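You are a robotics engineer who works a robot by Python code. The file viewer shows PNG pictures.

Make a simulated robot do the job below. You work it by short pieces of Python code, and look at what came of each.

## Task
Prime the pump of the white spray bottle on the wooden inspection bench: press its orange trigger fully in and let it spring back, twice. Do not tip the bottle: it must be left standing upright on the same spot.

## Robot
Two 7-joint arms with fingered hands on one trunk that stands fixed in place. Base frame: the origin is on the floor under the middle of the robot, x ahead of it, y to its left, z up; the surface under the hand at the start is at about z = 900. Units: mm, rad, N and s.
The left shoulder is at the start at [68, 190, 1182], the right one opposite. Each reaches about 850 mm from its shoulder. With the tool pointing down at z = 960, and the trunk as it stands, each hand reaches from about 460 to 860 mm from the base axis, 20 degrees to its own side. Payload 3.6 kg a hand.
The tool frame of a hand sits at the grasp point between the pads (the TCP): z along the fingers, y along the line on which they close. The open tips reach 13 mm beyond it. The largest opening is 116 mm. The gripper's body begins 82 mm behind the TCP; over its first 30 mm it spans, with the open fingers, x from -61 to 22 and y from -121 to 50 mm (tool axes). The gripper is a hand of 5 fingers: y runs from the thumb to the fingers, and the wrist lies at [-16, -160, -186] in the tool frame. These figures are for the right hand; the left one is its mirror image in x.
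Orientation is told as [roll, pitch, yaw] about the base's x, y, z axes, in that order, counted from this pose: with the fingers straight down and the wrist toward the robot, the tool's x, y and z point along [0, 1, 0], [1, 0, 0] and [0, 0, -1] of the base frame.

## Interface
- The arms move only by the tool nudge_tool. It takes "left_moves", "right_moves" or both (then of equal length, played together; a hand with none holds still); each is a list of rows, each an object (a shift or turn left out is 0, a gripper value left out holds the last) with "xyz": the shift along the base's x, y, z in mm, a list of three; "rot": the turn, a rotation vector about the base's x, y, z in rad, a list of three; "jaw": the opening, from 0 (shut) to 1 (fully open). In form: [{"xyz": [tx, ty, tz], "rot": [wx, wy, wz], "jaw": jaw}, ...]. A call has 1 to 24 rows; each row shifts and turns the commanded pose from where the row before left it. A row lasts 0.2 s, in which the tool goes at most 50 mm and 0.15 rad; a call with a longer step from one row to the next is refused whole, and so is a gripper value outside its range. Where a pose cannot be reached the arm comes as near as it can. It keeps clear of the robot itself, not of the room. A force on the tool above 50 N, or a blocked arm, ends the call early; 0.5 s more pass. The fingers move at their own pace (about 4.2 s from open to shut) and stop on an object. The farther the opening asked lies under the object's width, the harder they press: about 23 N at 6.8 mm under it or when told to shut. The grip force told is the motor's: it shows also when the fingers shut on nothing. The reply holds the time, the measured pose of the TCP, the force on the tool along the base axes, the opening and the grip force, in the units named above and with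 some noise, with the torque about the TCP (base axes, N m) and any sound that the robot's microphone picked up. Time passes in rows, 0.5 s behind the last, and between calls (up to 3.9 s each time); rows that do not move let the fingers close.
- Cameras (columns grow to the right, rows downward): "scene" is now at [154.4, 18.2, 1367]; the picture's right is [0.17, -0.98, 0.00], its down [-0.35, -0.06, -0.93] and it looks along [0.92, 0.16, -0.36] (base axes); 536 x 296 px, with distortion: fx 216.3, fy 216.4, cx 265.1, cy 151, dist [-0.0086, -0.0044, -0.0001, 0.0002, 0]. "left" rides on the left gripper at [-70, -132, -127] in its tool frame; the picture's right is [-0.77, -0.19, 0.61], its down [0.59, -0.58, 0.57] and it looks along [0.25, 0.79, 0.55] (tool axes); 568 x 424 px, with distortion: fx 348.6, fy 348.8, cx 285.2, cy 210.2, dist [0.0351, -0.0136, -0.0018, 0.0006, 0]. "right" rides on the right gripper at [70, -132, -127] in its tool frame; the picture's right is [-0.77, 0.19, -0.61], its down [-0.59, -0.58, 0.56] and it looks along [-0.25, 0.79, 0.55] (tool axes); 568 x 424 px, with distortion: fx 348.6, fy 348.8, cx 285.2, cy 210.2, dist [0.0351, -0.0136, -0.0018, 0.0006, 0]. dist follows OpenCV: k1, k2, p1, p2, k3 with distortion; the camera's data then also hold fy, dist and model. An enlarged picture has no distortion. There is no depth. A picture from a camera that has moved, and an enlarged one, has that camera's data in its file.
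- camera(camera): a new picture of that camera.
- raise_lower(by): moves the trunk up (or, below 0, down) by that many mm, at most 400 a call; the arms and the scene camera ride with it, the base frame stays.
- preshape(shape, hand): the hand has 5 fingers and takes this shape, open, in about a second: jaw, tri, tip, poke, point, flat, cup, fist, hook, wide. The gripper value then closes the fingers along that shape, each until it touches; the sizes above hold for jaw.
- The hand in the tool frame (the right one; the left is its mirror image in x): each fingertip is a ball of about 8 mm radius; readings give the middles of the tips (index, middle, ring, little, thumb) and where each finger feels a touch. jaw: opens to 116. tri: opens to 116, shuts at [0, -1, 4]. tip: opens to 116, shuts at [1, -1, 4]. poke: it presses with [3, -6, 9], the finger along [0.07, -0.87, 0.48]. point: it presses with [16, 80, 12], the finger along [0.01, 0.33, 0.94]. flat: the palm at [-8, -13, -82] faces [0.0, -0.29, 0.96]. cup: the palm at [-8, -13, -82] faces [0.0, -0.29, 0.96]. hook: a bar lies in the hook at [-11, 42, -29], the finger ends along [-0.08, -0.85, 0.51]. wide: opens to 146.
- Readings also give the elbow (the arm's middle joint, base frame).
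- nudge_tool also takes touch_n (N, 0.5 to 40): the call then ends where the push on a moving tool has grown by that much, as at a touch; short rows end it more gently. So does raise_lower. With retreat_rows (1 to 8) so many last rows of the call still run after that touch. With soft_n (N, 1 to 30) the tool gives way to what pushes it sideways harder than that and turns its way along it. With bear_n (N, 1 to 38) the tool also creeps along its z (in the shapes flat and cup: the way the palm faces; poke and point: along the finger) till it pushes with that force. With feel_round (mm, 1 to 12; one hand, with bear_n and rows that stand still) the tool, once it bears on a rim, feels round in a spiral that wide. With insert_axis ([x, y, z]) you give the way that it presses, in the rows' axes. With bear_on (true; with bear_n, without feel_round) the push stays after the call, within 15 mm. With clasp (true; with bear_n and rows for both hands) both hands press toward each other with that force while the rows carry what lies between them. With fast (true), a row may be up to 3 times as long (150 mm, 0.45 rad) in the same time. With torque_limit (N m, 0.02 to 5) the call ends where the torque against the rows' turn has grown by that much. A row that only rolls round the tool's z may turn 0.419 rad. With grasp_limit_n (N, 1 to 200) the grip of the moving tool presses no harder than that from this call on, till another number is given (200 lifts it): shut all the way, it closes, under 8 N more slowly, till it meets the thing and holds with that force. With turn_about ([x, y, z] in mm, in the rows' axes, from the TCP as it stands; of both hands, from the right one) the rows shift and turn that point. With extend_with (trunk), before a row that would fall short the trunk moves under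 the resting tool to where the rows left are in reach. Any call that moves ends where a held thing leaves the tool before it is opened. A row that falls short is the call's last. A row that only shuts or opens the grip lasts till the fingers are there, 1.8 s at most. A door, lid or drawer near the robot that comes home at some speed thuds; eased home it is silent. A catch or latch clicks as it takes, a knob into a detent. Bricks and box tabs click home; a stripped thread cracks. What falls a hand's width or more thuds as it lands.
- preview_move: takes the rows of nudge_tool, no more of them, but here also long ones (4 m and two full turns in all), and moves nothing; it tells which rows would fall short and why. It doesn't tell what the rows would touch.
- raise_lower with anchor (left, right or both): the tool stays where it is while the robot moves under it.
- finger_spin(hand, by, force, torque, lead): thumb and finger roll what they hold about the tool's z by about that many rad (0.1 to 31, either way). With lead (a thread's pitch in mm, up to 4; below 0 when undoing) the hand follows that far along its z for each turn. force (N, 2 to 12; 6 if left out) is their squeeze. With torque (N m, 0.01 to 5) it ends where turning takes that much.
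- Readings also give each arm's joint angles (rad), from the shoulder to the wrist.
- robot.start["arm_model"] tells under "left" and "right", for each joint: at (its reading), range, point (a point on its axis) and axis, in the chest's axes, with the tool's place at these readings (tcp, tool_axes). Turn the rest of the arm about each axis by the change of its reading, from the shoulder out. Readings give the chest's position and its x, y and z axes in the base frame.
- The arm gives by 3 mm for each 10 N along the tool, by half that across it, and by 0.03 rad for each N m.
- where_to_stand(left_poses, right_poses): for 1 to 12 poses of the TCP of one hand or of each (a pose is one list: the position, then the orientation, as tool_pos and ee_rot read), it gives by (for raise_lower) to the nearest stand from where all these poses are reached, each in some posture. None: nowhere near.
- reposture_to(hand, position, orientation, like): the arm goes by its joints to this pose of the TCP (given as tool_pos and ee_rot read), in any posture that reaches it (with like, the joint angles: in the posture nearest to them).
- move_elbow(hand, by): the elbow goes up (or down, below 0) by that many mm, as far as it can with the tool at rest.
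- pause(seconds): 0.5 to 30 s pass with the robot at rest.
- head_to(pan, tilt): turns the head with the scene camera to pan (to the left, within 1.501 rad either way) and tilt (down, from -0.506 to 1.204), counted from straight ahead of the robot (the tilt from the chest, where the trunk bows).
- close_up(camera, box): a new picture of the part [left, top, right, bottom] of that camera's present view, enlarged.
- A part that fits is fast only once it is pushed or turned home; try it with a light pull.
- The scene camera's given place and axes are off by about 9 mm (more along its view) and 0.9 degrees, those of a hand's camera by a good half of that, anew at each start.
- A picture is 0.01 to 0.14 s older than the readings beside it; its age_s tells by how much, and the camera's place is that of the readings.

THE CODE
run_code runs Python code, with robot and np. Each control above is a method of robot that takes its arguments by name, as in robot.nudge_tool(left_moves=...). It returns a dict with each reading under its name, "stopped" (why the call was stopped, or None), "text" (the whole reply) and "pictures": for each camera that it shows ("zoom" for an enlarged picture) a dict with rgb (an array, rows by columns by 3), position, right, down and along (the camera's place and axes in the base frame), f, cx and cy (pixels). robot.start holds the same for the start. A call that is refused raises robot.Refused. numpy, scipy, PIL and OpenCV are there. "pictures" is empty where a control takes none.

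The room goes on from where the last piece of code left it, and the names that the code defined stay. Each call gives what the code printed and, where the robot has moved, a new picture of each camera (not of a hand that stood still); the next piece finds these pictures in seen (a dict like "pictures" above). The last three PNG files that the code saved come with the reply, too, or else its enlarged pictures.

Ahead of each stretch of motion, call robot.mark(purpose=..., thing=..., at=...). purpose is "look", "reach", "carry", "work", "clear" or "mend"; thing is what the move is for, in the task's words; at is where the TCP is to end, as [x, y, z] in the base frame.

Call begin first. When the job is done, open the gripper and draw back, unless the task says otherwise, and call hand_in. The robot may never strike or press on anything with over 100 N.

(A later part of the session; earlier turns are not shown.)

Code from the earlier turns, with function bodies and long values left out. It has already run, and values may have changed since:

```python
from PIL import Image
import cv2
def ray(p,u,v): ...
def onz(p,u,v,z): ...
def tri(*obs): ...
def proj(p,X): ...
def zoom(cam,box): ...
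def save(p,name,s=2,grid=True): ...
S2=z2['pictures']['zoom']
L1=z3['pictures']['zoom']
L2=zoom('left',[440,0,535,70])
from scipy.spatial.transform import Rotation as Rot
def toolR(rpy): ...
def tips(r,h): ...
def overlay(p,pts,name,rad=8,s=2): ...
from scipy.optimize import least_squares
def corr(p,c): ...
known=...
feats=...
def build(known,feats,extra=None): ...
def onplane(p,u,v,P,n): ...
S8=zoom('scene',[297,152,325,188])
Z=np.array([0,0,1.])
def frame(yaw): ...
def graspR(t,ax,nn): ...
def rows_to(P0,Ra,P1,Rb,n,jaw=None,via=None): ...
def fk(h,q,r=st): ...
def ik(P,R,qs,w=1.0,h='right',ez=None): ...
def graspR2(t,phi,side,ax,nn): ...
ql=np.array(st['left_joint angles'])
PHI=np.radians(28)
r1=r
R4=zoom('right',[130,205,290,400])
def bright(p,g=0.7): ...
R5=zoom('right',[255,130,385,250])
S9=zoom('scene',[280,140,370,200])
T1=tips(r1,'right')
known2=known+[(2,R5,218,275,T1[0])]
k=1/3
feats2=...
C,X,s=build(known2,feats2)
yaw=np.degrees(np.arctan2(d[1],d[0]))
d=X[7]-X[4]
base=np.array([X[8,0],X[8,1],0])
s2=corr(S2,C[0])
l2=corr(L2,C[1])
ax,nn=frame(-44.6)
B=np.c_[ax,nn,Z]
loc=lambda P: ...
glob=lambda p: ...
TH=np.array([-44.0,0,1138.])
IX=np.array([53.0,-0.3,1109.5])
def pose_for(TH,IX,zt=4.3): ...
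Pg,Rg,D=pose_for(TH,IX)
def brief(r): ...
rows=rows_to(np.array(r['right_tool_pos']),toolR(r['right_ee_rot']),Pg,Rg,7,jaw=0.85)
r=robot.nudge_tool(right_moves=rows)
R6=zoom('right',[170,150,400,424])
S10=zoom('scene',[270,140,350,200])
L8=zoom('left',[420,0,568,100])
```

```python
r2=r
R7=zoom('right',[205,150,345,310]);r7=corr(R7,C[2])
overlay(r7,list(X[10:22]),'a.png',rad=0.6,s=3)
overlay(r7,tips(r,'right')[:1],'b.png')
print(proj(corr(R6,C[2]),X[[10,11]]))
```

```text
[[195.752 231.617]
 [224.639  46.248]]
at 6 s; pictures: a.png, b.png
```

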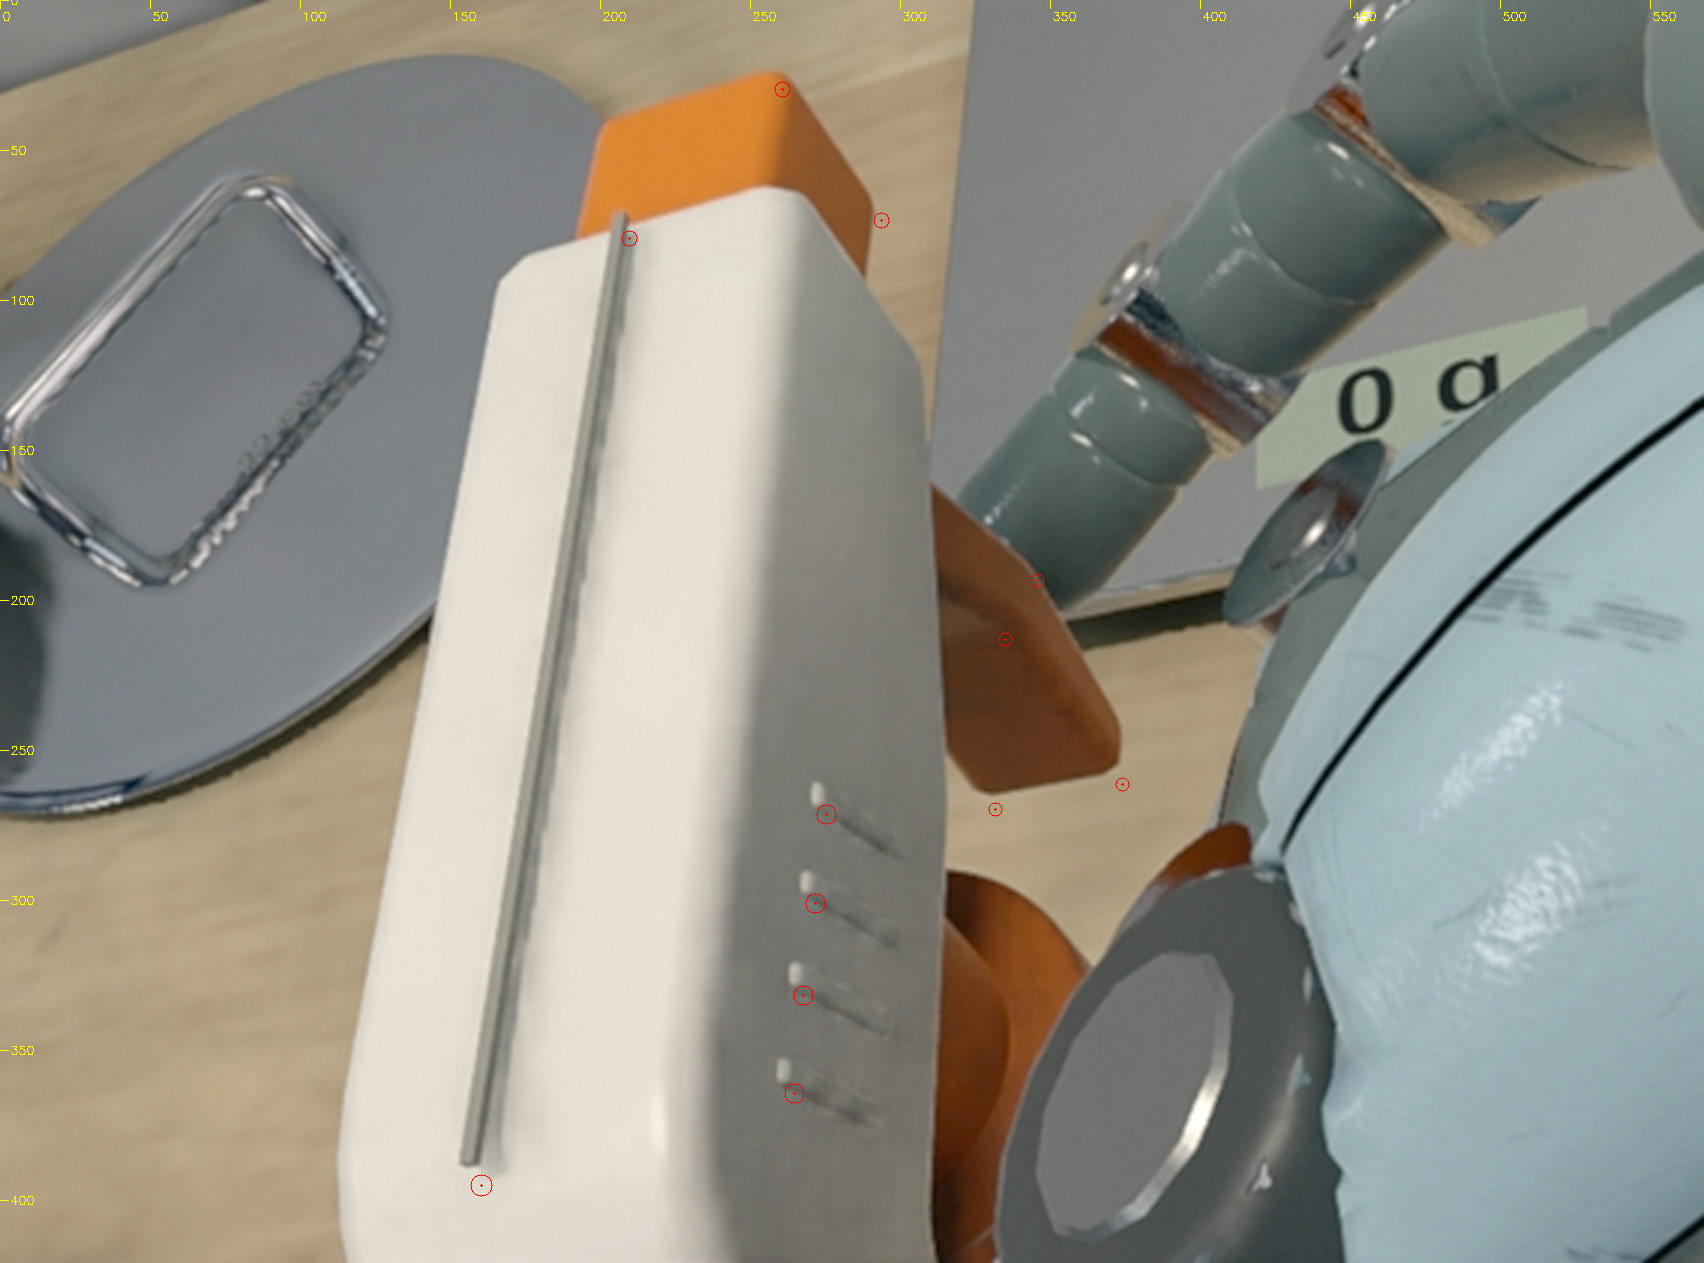

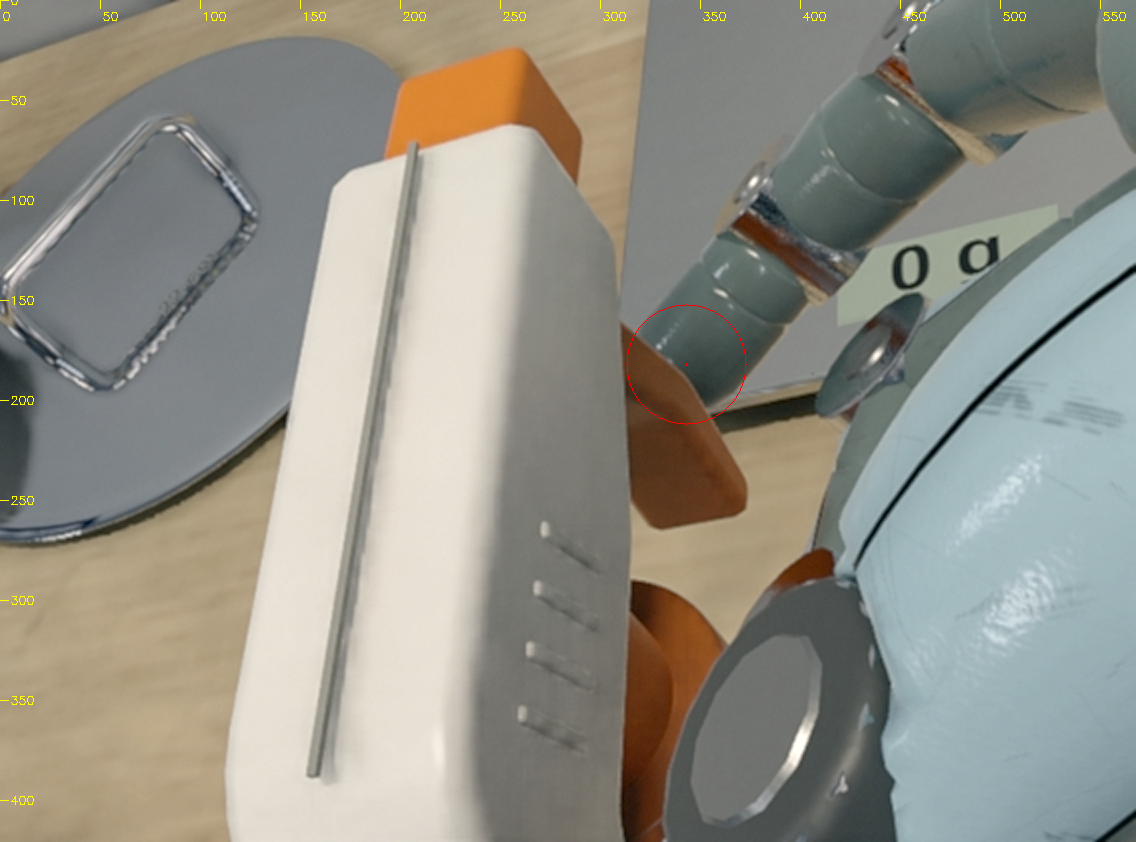

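```python
Lb0=zoom('left',[470,130,568,220]);Sb0=zoom('scene',[270,205,330,260])
robot.mark(purpose='reach',thing='orange trigger of the white spray bottle',at=(np.array(r['right_tool_pos'])+1.8*Z).tolist())
rows=[{'xyz':[0,0,0.45],'jaw':w/116} for w in (94,89.5,85.5,82)]
r=robot.nudge_tool(right_moves=rows);brief(r)
def look():
    global Ra_,La_,Sa_
    Ra_=zoom('right',[205,150,345,310]);overlay(corr(Ra_,C[2]),list(X[10:22]),'a.png',rad=0.6,s=2)
    La_=zoom('left',[420,0,568,100]);save(bright(La_),'b.png',1.5)
    Sa_=zoom('scene',[270,205,330,260])
    Image.fromarray(np.vstack([Sb0['rgb'],Sa_['rgb'],np.clip(3*np.abs(Sa_['rgb'].astype(int)-Sb0['rgb']),0,255).astype(np.uint8)])).save('c.png')
look()
```

```text
t 8.6 stopped None
   right_tool_pos [650.5, 4.1, 1129.0]
   right_ee_rot [1.087, 0.285, -0.775]
   right_wrist_force [0.0, -1.2, 0.3]
   right_ft_torque [-0.01, -0.01, 0.01]
   right_grip_width 61.1
   right_grip_force 4.2
   right_shape tip
   right_fingertips [[0.6, 33.4, 4.6], [-8.9, -20.3, -52.8], [-25.4, -26.4, -63.0], [-38.9, -27.3, -69.8], [-0.3, -39.4, 6.0]]
   right_touch [[-0.3, 27.0, 6.7], None, None, None, [3.3, -37.4, 13.0]]
   right_joint angles [1.401, 0.698, -0.906, 1.88, -2.632, 1.614, -0.494]
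   right_elbow [365.3, -293.4, 1157.6]
   right joints allow a turn about the tool's z of [1.92, -0.349]
   tips loc [[39.8, -1.3, 1118.1], [-30.5, -0.8, 1137.1], [-6.4, -56.7, 1150.7]]
at 9 s; pictures: scene, right, a.png, b.png, c.png
```

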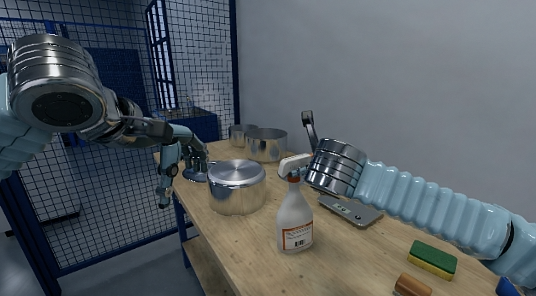

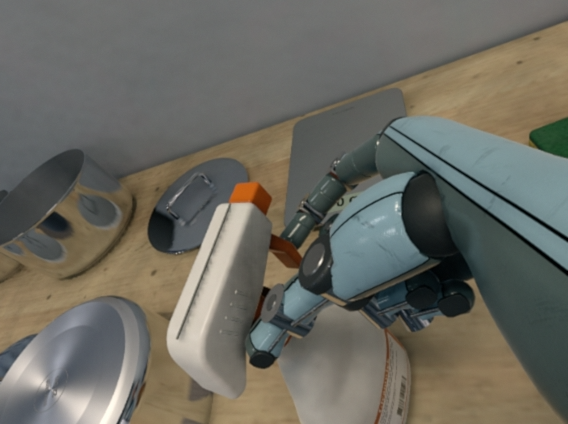

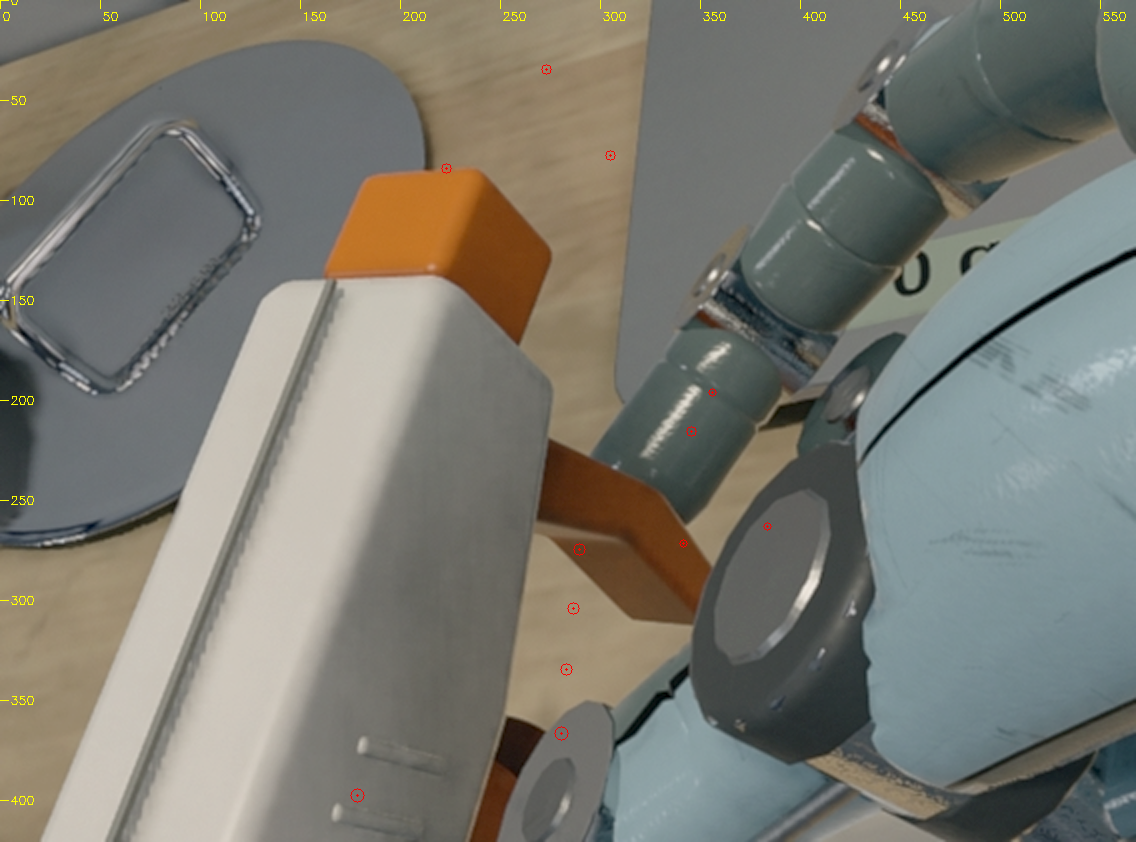

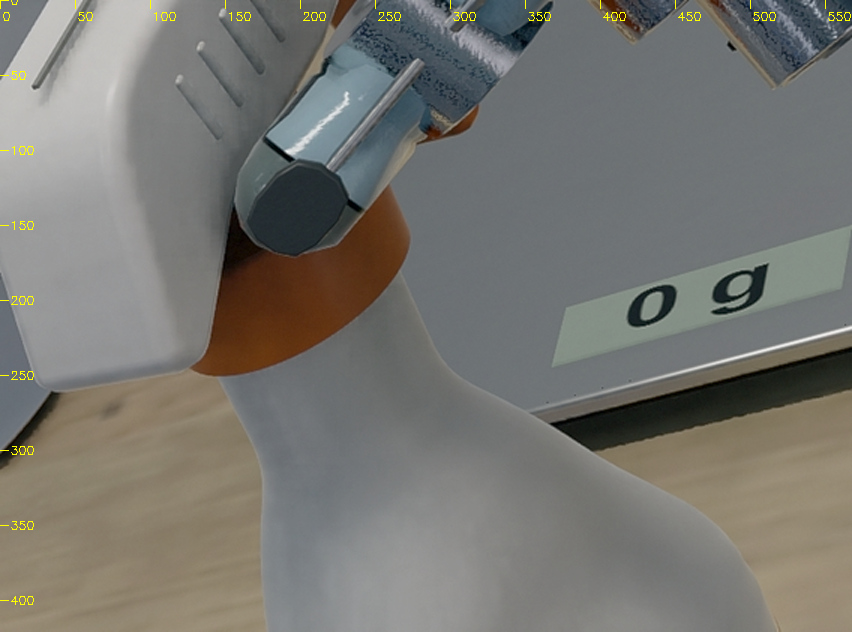

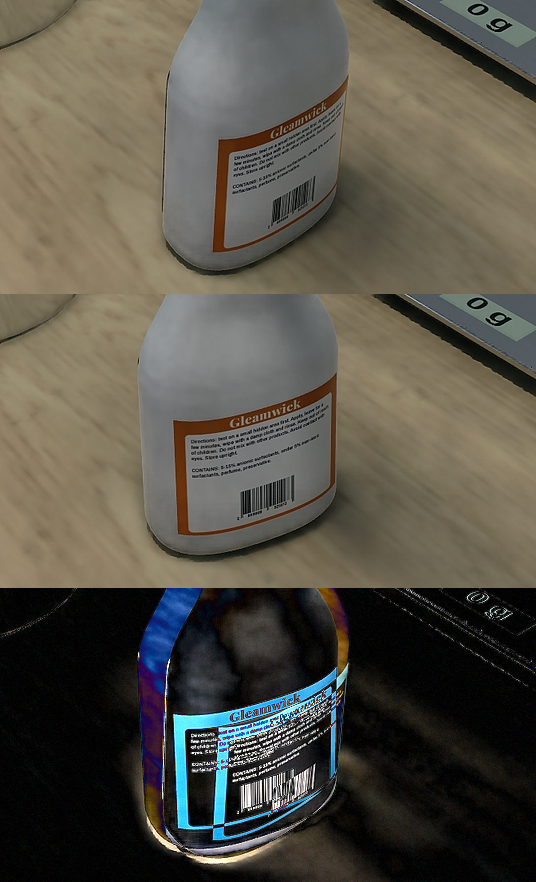

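```python
r3=r
print(r['text'])
O=np.array([base[0],base[1],903.])
def fitpose(obs,flat=False):
    def res(x):
        rv=x[3:]*([0,0,1] if flat else 1);t=x[:3]*([1,1,0] if flat else 1)
        R=Rot.from_rotvec(rv).as_matrix();out=[]
        for c,p,u,v,i in obs:
            P=R@(X[i]-O)+O+t;q=corr(p,C[c]);d=(P-q['position'])@q['along']
            out+=list((proj(q,P)[0]-[u,v])*d/p['f'])
        return np.r_[out,1e-4*x]
    s=least_squares(res,np.zeros(6),x_scale=[1,1,1,.01,.01,.01])
    R=Rot.from_rotvec(s.x[3:]).as_matrix();a=R@ax
    print('shift loc',s.x[:3]@B,'up loc',(R@Z)@B,'tilt deg',np.degrees(np.arccos(R[2,2])),'yaw',np.degrees(np.arctan2(a[1],a[0])),'rms',np.sqrt(np.mean(s.fun[:-6]**2)))
    return R,s.x[:3]
obs=[(0,Sa_,173,126,4),(0,Sa_,177,239,5),(0,Sa_,293,182,6),(2,Ra_,166.5,140,11),(2,Ra_,240,85,20),(2,Ra_,276,126,21),(2,Ra_,182,372,15),(2,Ra_,169,406,14),(1,La_,35/1.5,88/1.5,10),(1,La_,179/1.5,79/1.5,12),(1,La_,201/1.5,45/1.5,13),(1,La_,222/1.5,13/1.5,14)]
Rb,tb=fitpose(obs)
toB=lambda P:loc((np.array(P)-O-tb)@Rb+O)
print('tips in bottle',toB(tips(r,'right')))
Rt=toolR(r['right_ee_rot'])
for t in r['right_touch']:
    if t is not None:print('touch in bottle',toB(np.array(r['right_tool_pos'])+Rt@t))
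R8=zoom('right',[150,230,350,410]);save(bright(R8),'a.png')
S11=zoom('scene',[250,145,340,262]);save(bright(S11),'b.png',3)
L9=robot.camera(camera='left')['pictures']['left'];save(bright(L9),'c.png')
```

```text
t: 8.6
left_tool_pos: [490.9, 234.4, 1170.0]
left_ee_rot: [0.0, 0.0, 0.001]
left_wrist_force: [-0.4, 0.0, -0.5]
left_ft_torque: [0.0, 0.01, 0.02]
left_grip_width: 115.8
left_grip_force: 0.0
left_shape: jaw
left_fingertips: [[-8.9, 65.6, 5.4], [10.1, 66.0, 4.7], [27.7, 66.1, 0.4], [43.6, 66.0, -20.2], [-0.7, -67.5, 3.9]]
left_joint angles: [1.035, 1.347, -0.169, 2.215, 1.239, -1.707, 0.922]
left_elbow: [221.1, 462.6, 1193.0]
right_tool_pos: [650.5, 4.1, 1129.0]
right_ee_rot: [1.087, 0.285, -0.775]
right_wrist_force: [0.0, -1.2, 0.3]
right_ft_torque: [-0.01, -0.01, 0.01]
right_grip_width: 61.1
right_grip_force: 4.2
right_shape: tip
right_fingertips: [[0.6, 33.4, 4.6], [-8.9, -20.3, -52.8], [-25.4, -26.4, -63.0], [-38.9, -27.3, -69.8], [-0.3, -39.4, 6.0]]
right_touch: [[-0.3, 27.0, 6.7], -, -, -, [3.3, -37.4, 13.0]]
right_joint angles: [1.401, 0.698, -0.906, 1.88, -2.632, 1.614, -0.494]
right_elbow: [365.3, -293.4, 1157.6]
right joints allow a turn about the tool's z of: [1.92, -0.349]
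trunk travel left (down, up): [-369.0, 393.0]
chest position: [29.9, -0.1, 1177.0]
chest axes: [[0.9949, -0.0004, -0.1005], [0.0004, 1.0, 0.0], [0.1005, 0.0, 0.9949]]
head pan, tilt: [0.175, 0.363]
shift loc [-6.885  1.985  3.044] up loc [-0.032  0.056  0.998] tilt deg 3.7089849756558033 yaw -59.2053201267714 rms 0.609032039977059
tips in bottle [[  55.633   -1.09  1112.879]
 [  26.409  -67.835 1143.857]
 [  21.987  -85.822 1135.465]
 [  21.533  -98.176 1126.719]
 [ -11.576  -19.249 1134.228]]
touch in bottle [  48.856   -1.412 1113.271]
touch in bottle [ -11.779  -11.134 1133.981]
at 9 s; pictures: a.png, b.png, c.png
```

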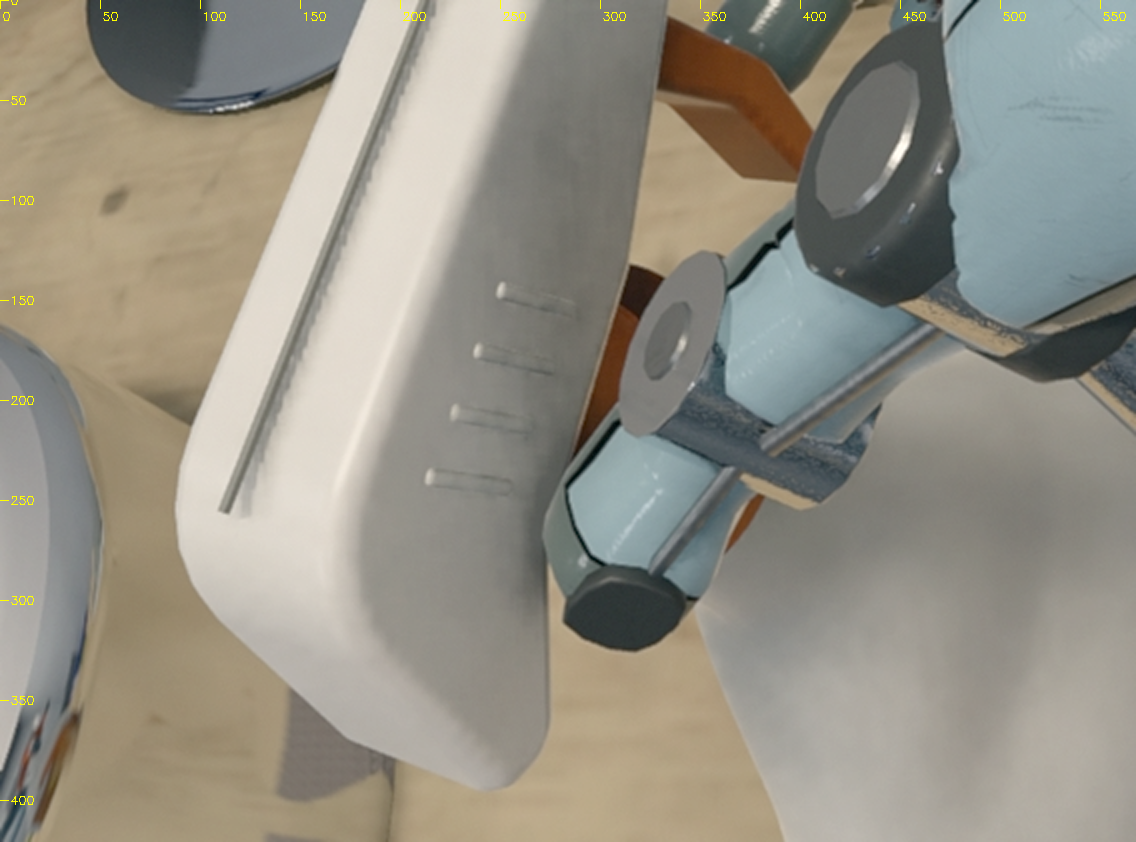

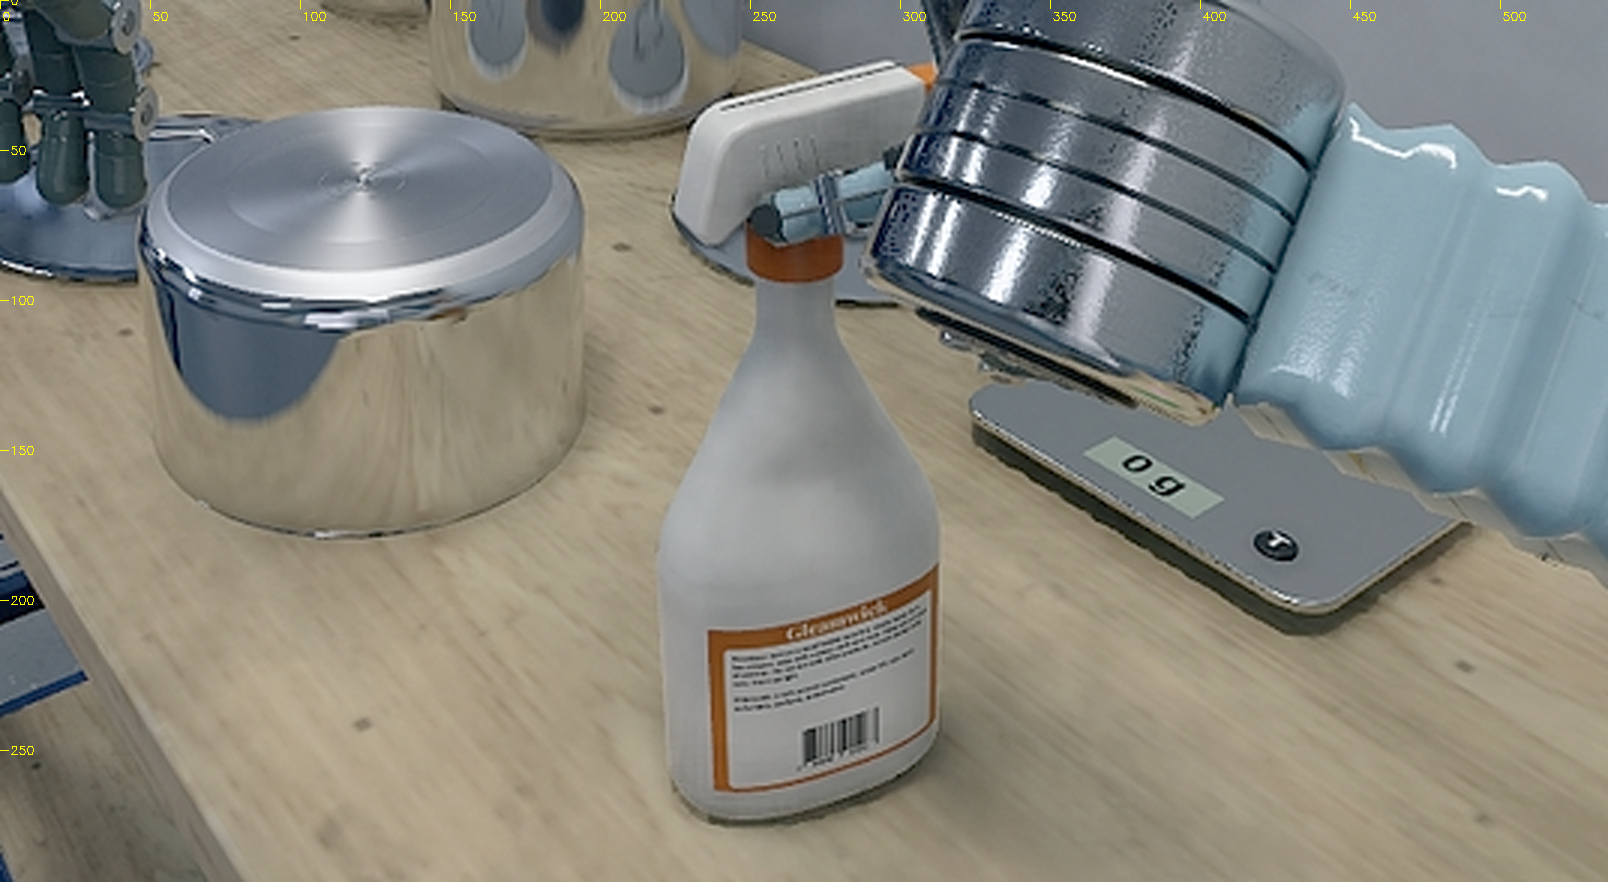

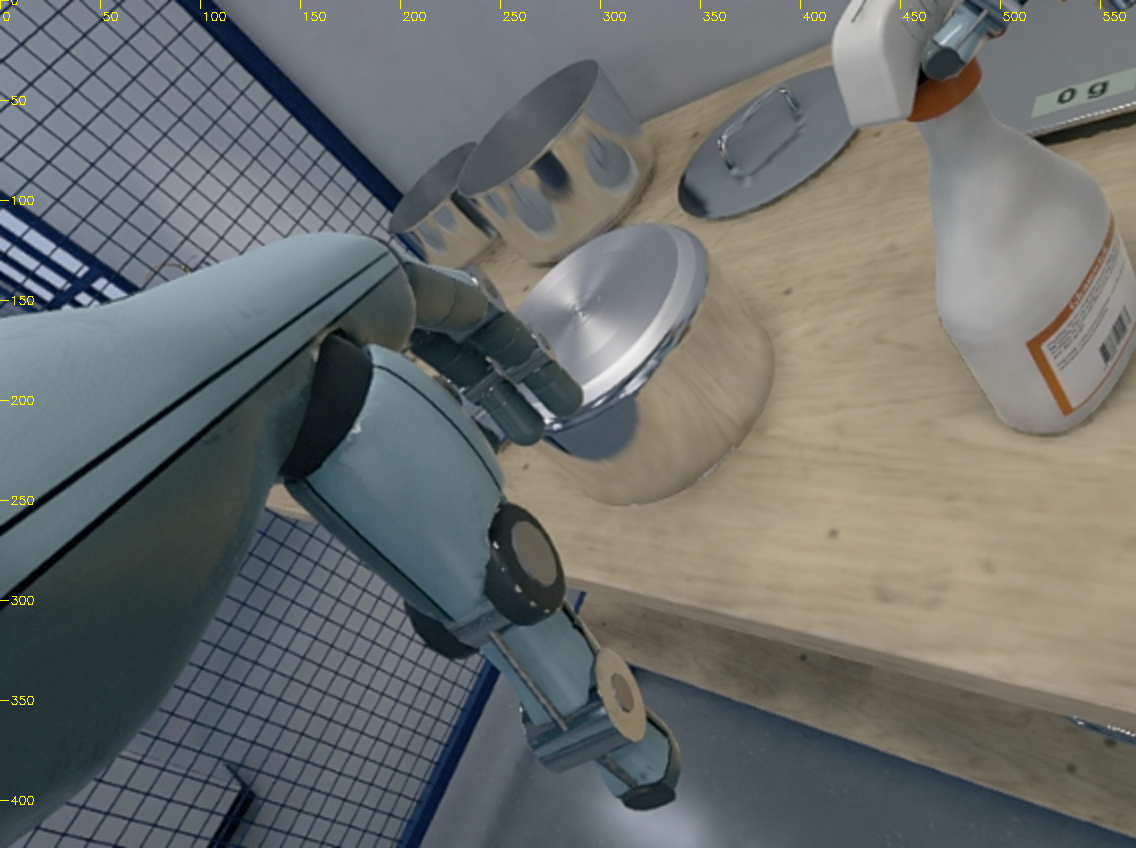

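```python
d=B@np.array([5,-19,0.])
robot.mark(purpose='mend',thing='white spray bottle',at=(np.array(r['right_tool_pos'])+d).tolist())
w=np.array([.12,.17,.19,.19,.18,.15])
rows=[{'xyz':(d*k).tolist(),'jaw':1.0} for k in w]
r=robot.nudge_tool(right_moves=rows);brief(r)
Ra_=zoom('right',[150,150,350,400]);save(bright(Ra_),'a.png',2)
La_=zoom('left',[420,0,568,100]);save(bright(La_),'b.png',2)
Sa_=zoom('scene',[270,205,330,260]);save(Sa_,'c.png',2)
```

```text
t 10.2 stopped None
   right_tool_pos [640.8, -11.2, 1128.5]
   right_ee_rot [1.087, 0.285, -0.775]
   right_wrist_force [-0.4, 0.0, -0.5]
   right_ft_torque [0.0, 0.01, 0.03]
   right_grip_width 115.4
   right_grip_force 0.0
   right_shape tip
   right_fingertips [[-0.2, 65.5, 3.5], [-9.0, -21.4, -41.2], [-25.1, -26.2, -50.8], [-36.1, -29.1, -61.0], [-0.3, -66.5, 4.0]]
   right_joint angles [1.375, 0.752, -0.888, 1.946, -2.616, 1.625, -0.489]
   right_elbow [358.5, -309.5, 1157.5]
   right joints allow a turn about the tool's z of [2.094, -0.349]
   tips loc [[74.4, -20.3, 1108.4], [-52.4, -20.3, 1145.2], [-5.2, -64.2, 1145.3]]
at 10 s; pictures: scene, right, a.png, b.png, c.png
```

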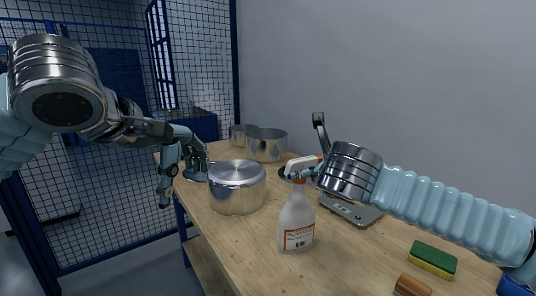

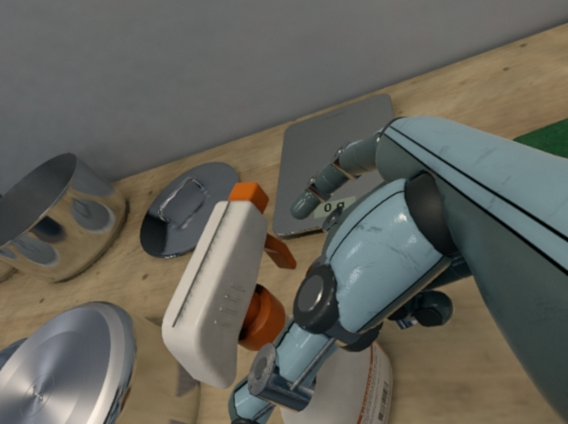

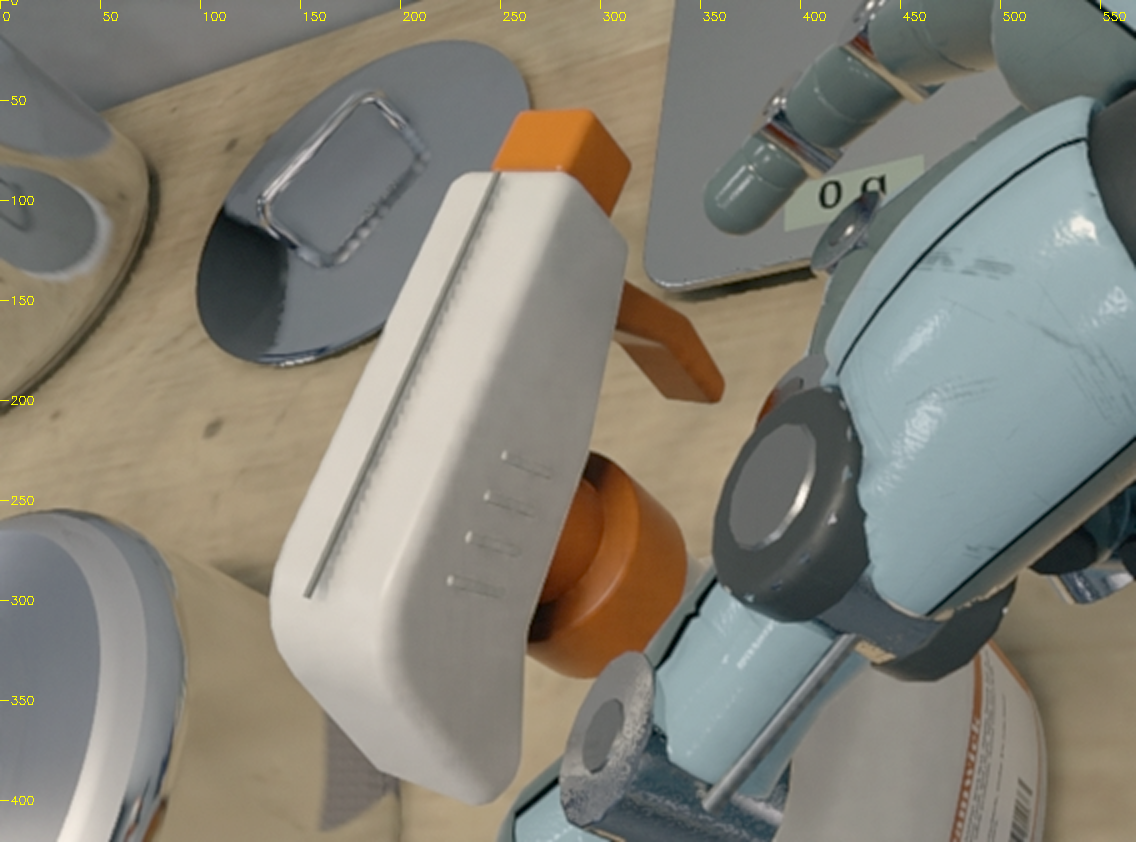

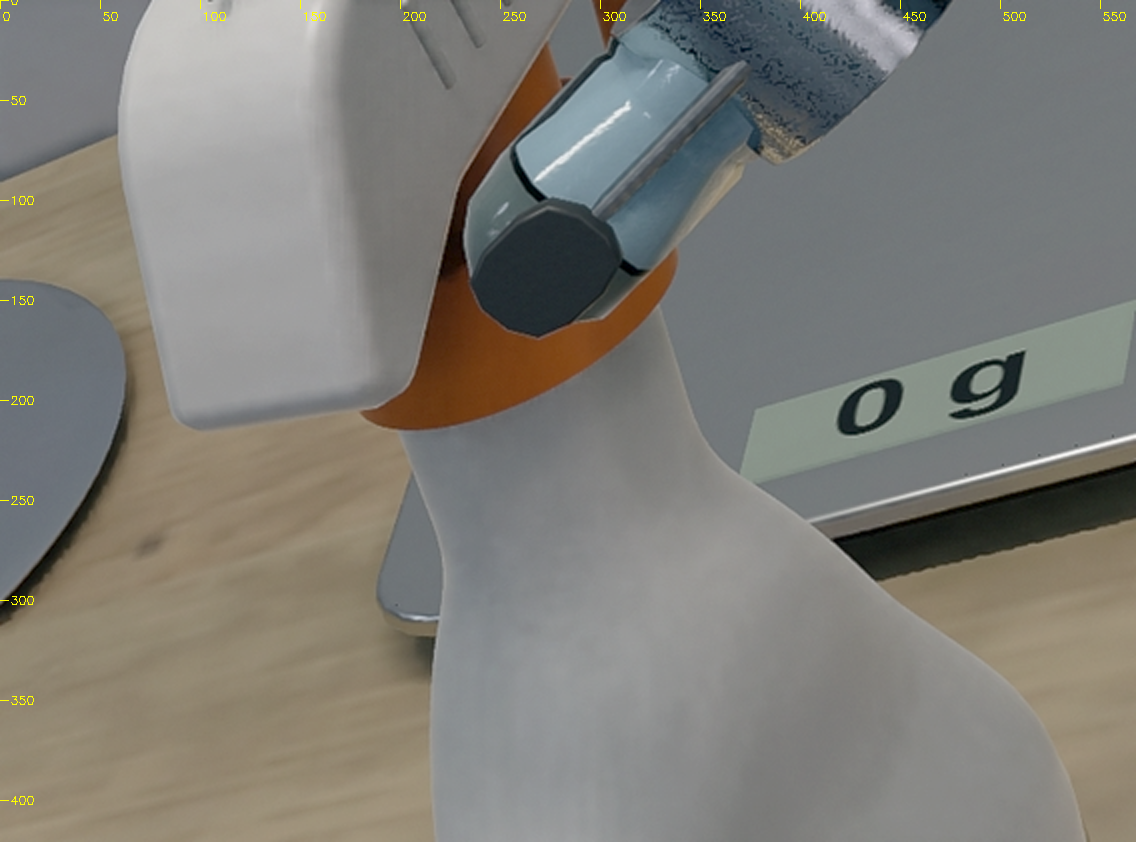

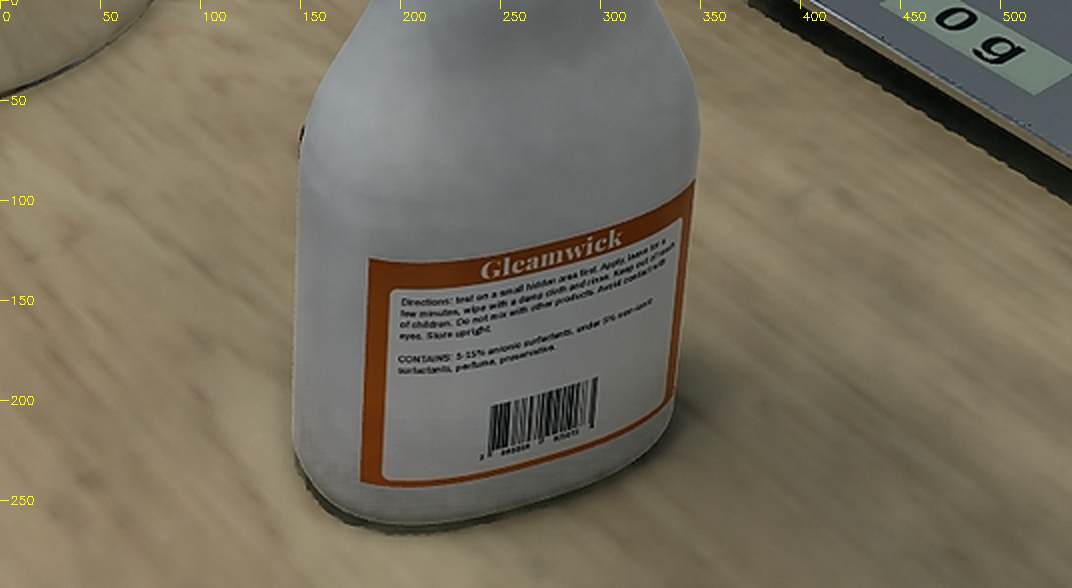

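```python
r4=r
obs_old=obs;Rb_old,tb_old=Rb,tb
obs=[(0,Sa_,184.5,129,4),(0,Sa_,180,241,5),(0,Sa_,299,188.5,6),(0,Sa_,347.5,90,7),(2,Ra_,153.5,298.5,10),(2,Ra_,249,86.5,11),(2,Ra_,296,55.5,20),(2,Ra_,315.5,83,21),(2,Ra_,252,227.5,15),(2,Ra_,243.5,248,14),(2,Ra_,234.5,269,13),(2,Ra_,225,290.5,12)]
Rb,tb=fitpose(obs);Rb,tb=fitpose(obs,True)
def trigpt(p,u,v,Rb,tb,c=2,lat=-7):
    P=onplane(corr(p,C[c]),u,v,O+tb+Rb@(lat*nn),Rb@nn);return loc((P-O-tb)@Rb+O)
print('knee now',trigpt(Ra_,345,160,Rb,tb),'tip',trigpt(Ra_,359,201,Rb,tb),'knee then',trigpt(obs_old[3][1],326,241,Rb_old,tb_old))
# silhouettes of the shoulder
Ss=zoom('scene',[270,172,330,227]);Ls=zoom('left',[450,40,568,170])
prof=[(1105,14.3,14.3),(1090,14.3,14.3),(1075,19,16.5),(1060,26,19.5),(1045,33,22.5),(1030,40,25.5),(1010,48,28),(990,50,29)]
def ell(p,c,name,Rb,tb,s=2):
    q=corr(p,C[c]);im=cv2.resize(bright(p)['rgb'],None,fx=s,fy=s,interpolation=cv2.INTER_CUBIC)
    t=np.linspace(0,2*np.pi,80)
    for z,A,W in prof:
        P=np.array([Rb@(glob([A*np.cos(k),W*np.sin(k),z])-O)+O+tb for k in t])
        cv2.polylines(im,[((proj(q,P)+.5)*s).astype(np.int32)],True,(255,0,0),1)
    Image.fromarray(im).save(name)
ell(Ss,0,'a.png',Rb,tb,3);ell(Ls,1,'b.png',Rb,tb);ell(L1,1,'c.png',np.eye(3),np.zeros(3))
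```

```text
shift loc [-5.71   1.365  0.715] up loc [0.004 0.004 1.   ] tilt deg 0.32361813465455364 yaw -60.691635849452666 rms 0.2924186877776549
shift loc [-4.518  2.753 -0.   ] up loc [0. 0. 1.] tilt deg 0.0 yaw -60.65419632838206 rms 0.3938043602237595
knee now [  45.895   -7.    1119.655] tip [  38.449   -7.    1101.872] knee then [  46.113   -7.    1122.758]
at 10 s; pictures: a.png, b.png, c.png
```

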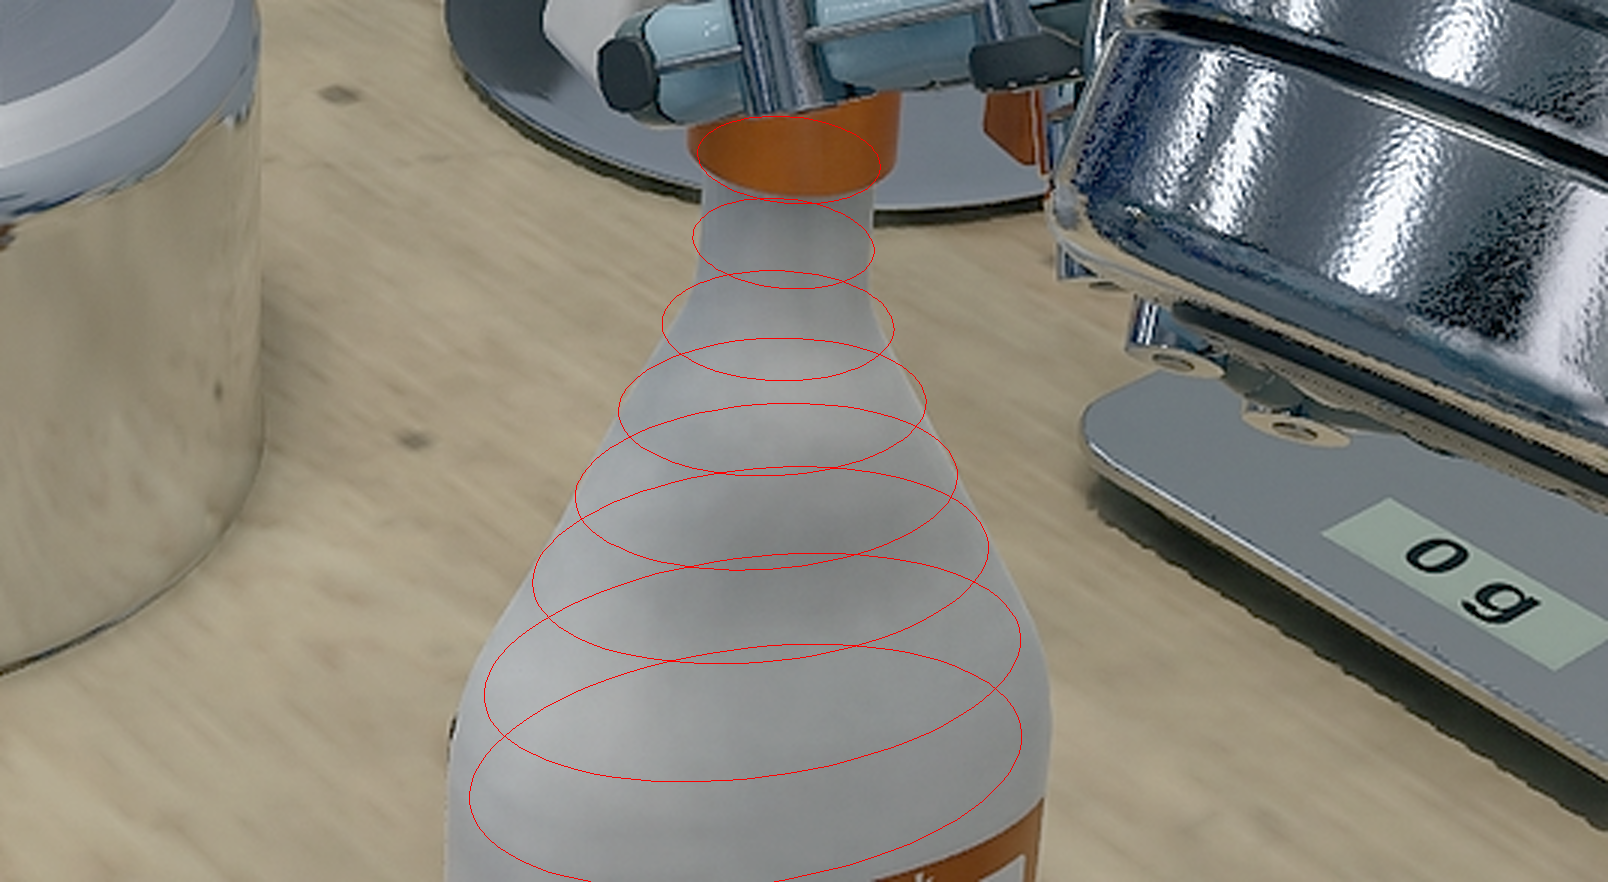

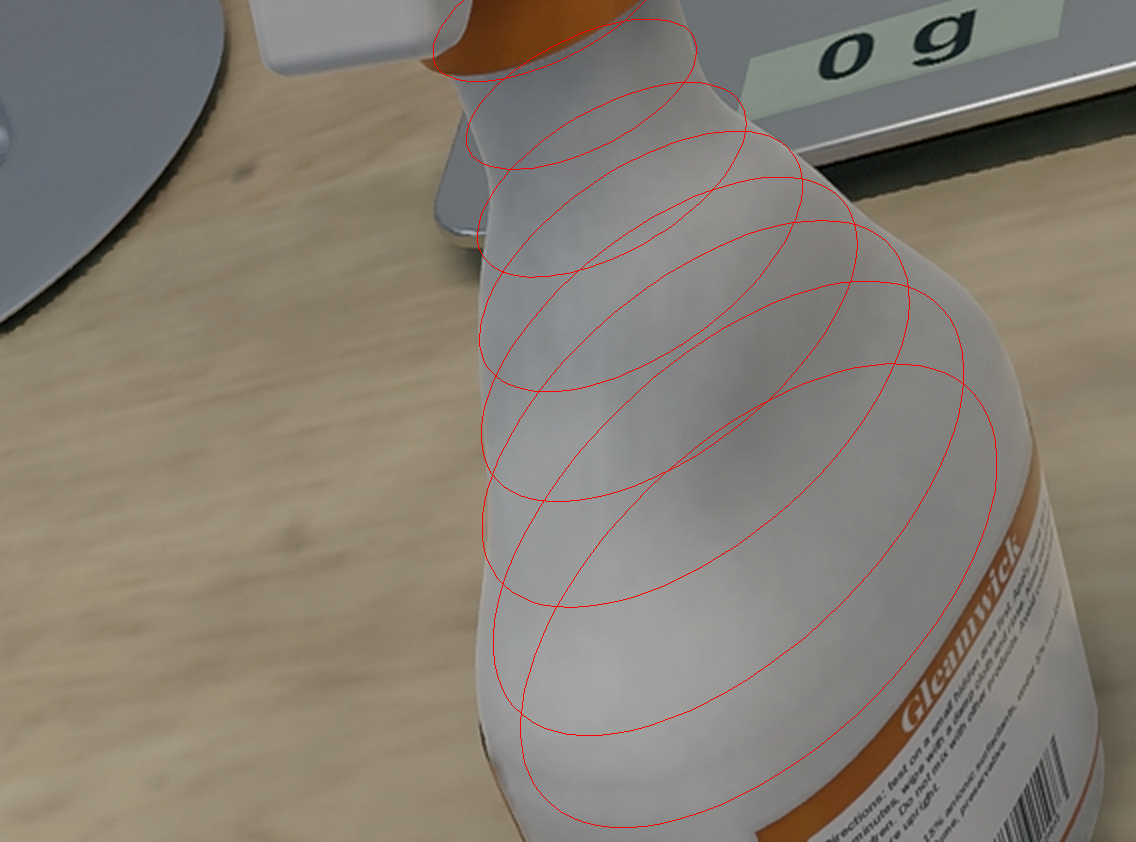

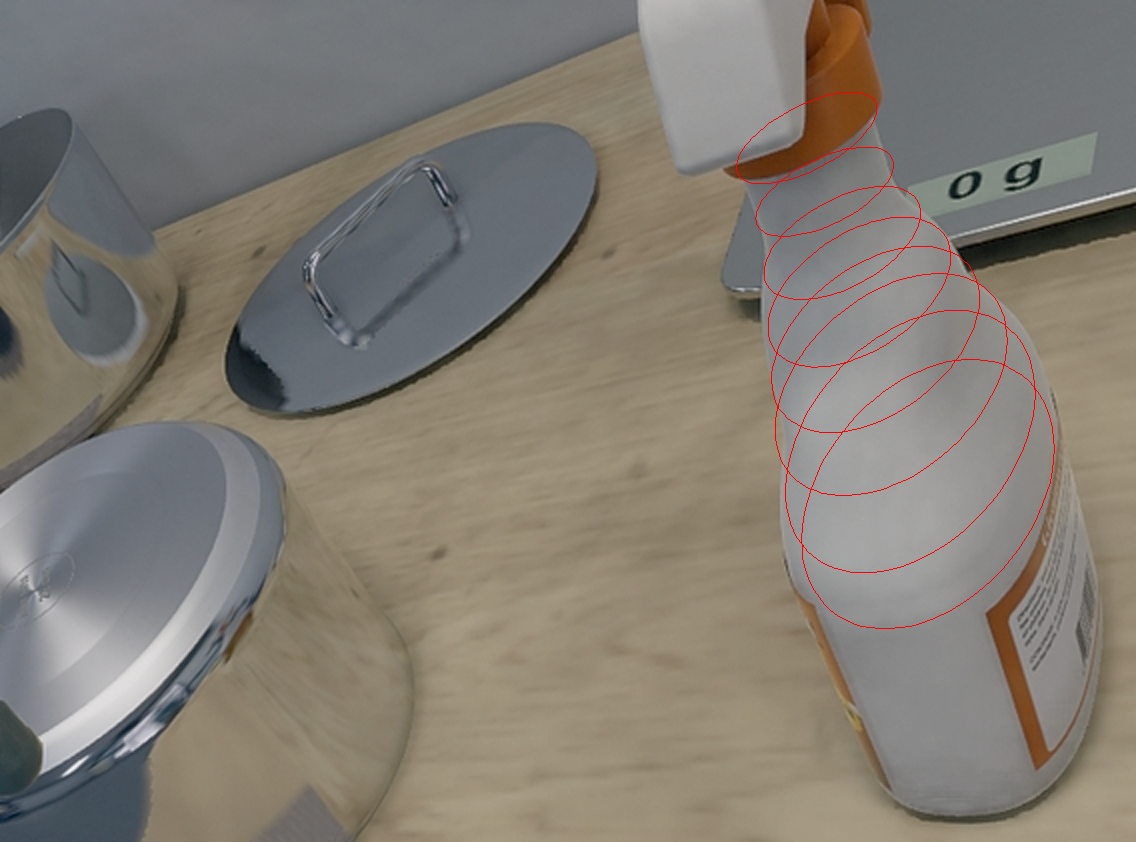

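```python
a2=Rb@ax;n2=Rb@nn;B2=np.c_[a2,n2,Z];base2=base+tb*[1,1,0]
loc2=lambda P:(np.array(P)-base2)@B2
glob2=lambda p:base2+B2@np.array(p,float)
print(base2,a2,n2,loc2(tips(r,'right')))
# left: from behind, closing across the neck
ps=np.radians(12)
zl=np.cos(ps)*a2-np.sin(ps)*Z;RL=np.c_[np.cross(n2,zl),n2,zl]
PL=glob2([-0.5,0,1088])-RL@[0,-0.5,4.5]
PLpre=PL-70*zl
# right: poke
Rp=np.c_[Z,a2,n2]
Rp=Rot.from_rotvec(Z*np.radians(42)).as_matrix()@Rp
Rp=Rot.from_rotvec(-a2*np.radians(25)).as_matrix()@Rp
print('finger dir',(Rp@[.07,-.87,.48])@B2)
Ppk=glob2([66,0,1110])-Rp@[3,-6,9]
for nm,v in dict(thumb=[0,-67,4],thumbbase=[0,-60,-90],wrist=[-16,-160,-186],cam=[70,-132,-127],mid=[-9,-20,-41],pip=[-10,20,-30],littlepip=[-50,10,-45],idxopen=[0,66,4]).items():print(nm,loc2(Ppk+Rp@v))
for nm,v in dict(thumb=[0,-22,4],thumbopen=[0,-67,4],wrist=[16,-160,-186],cam=[-70,-132,-127]).items():print('L',nm,loc2(PL+RL@v),PL+RL@v)
print(*ik(Ppk,Rp,np.array(r['right_joint angles']),0.3))
print(*ik(PLpre,RL,ql,0.3,h='left'));print(*ik(PL,RL,ql,0.3,h='left'))
N=16
rl=rows_to(np.array(r['left_tool_pos']),toolR(r['left_ee_rot']),PLpre,RL,N,via=PLpre-70*zl)
rr=rows_to(np.array(r['right_tool_pos']),toolR(r['right_ee_rot']),Ppk,Rp,10)+[{}]*6
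pv=robot.preview_move(left_moves=rl+[{'xyz':(35*zl).tolist()}]*2+[{}],right_moves=rr+[{},{},{'xyz':(-48*a2).tolist()}]);print(pv['text'])
```

```text
[647.422  19.134   0.   ] [ 0.49  -0.872  0.   ] [0.872 0.49  0.   ] [[  82.215   -0.306 1108.352]
 [  17.879  -64.538 1145.262]
 [  15.289  -81.946 1137.219]
 [  15.228  -96.698 1133.243]
 [ -39.598  -35.399 1145.157]]
finger dir [-0.968 -0.175  0.159]
thumb [  24.014  -41.628 1126.101]
thumbbase [  92.114 -100.694 1153.644]
wrist [  82.036 -232.757 1197.572]
cam [  63.366 -139.694 1249.067]
mid [  89.053  -47.237 1118.787]
pip [ 111.418  -15.994 1103.114]
littlepip [ 114.023  -49.066 1074.401]
idxopen [ 122.852   39.028 1088.491]
L thumb [  -0.989  -21.5   1088.104] [ 628.197    9.46  1088.104]
L thumbopen [  -0.989  -66.5   1088.104] [ 588.971  -12.594 1088.104]
L wrist [-190.164 -159.5   1111.957] [ 415.194  106.728 1111.957]
L cam [-114.573 -131.5   1183.811] [ 476.647   54.559 1183.811]
[ 1.154  0.979 -0.797  1.812 -2.421  0.892 -0.844] 0.0006715336946495322 [ 307.162 -385.929 1132.222]
[ 0.517  0.327 -0.121  2.193  0.131 -1.105  1.714] 0.0012311421204255692 [213.565 272.411 915.636]
[ 0.612  0.238 -0.256  2.018 -0.042 -1.038  1.803] 0.001437156137281058 [238.304 236.288 922.518]
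every row is in reach
left fingertips at the last pose, as now bent (base frame): [[706.0, 50.0, 1097.0], [704.0, 54.0, 1079.0], [700.0, 61.0, 1062.0], [689.0, 81.0, 1050.0], [589.0, -12.0, 1088.0]]
right fingertips at the last pose, as now bent (base frame): [[718.0, -26.0, 1088.0], [625.0, -38.0, 1119.0], [611.0, -49.0, 1109.0], [602.0, -59.0, 1103.0], [599.0, 21.0, 1126.0]]
at 10 s; pictures: scene
```

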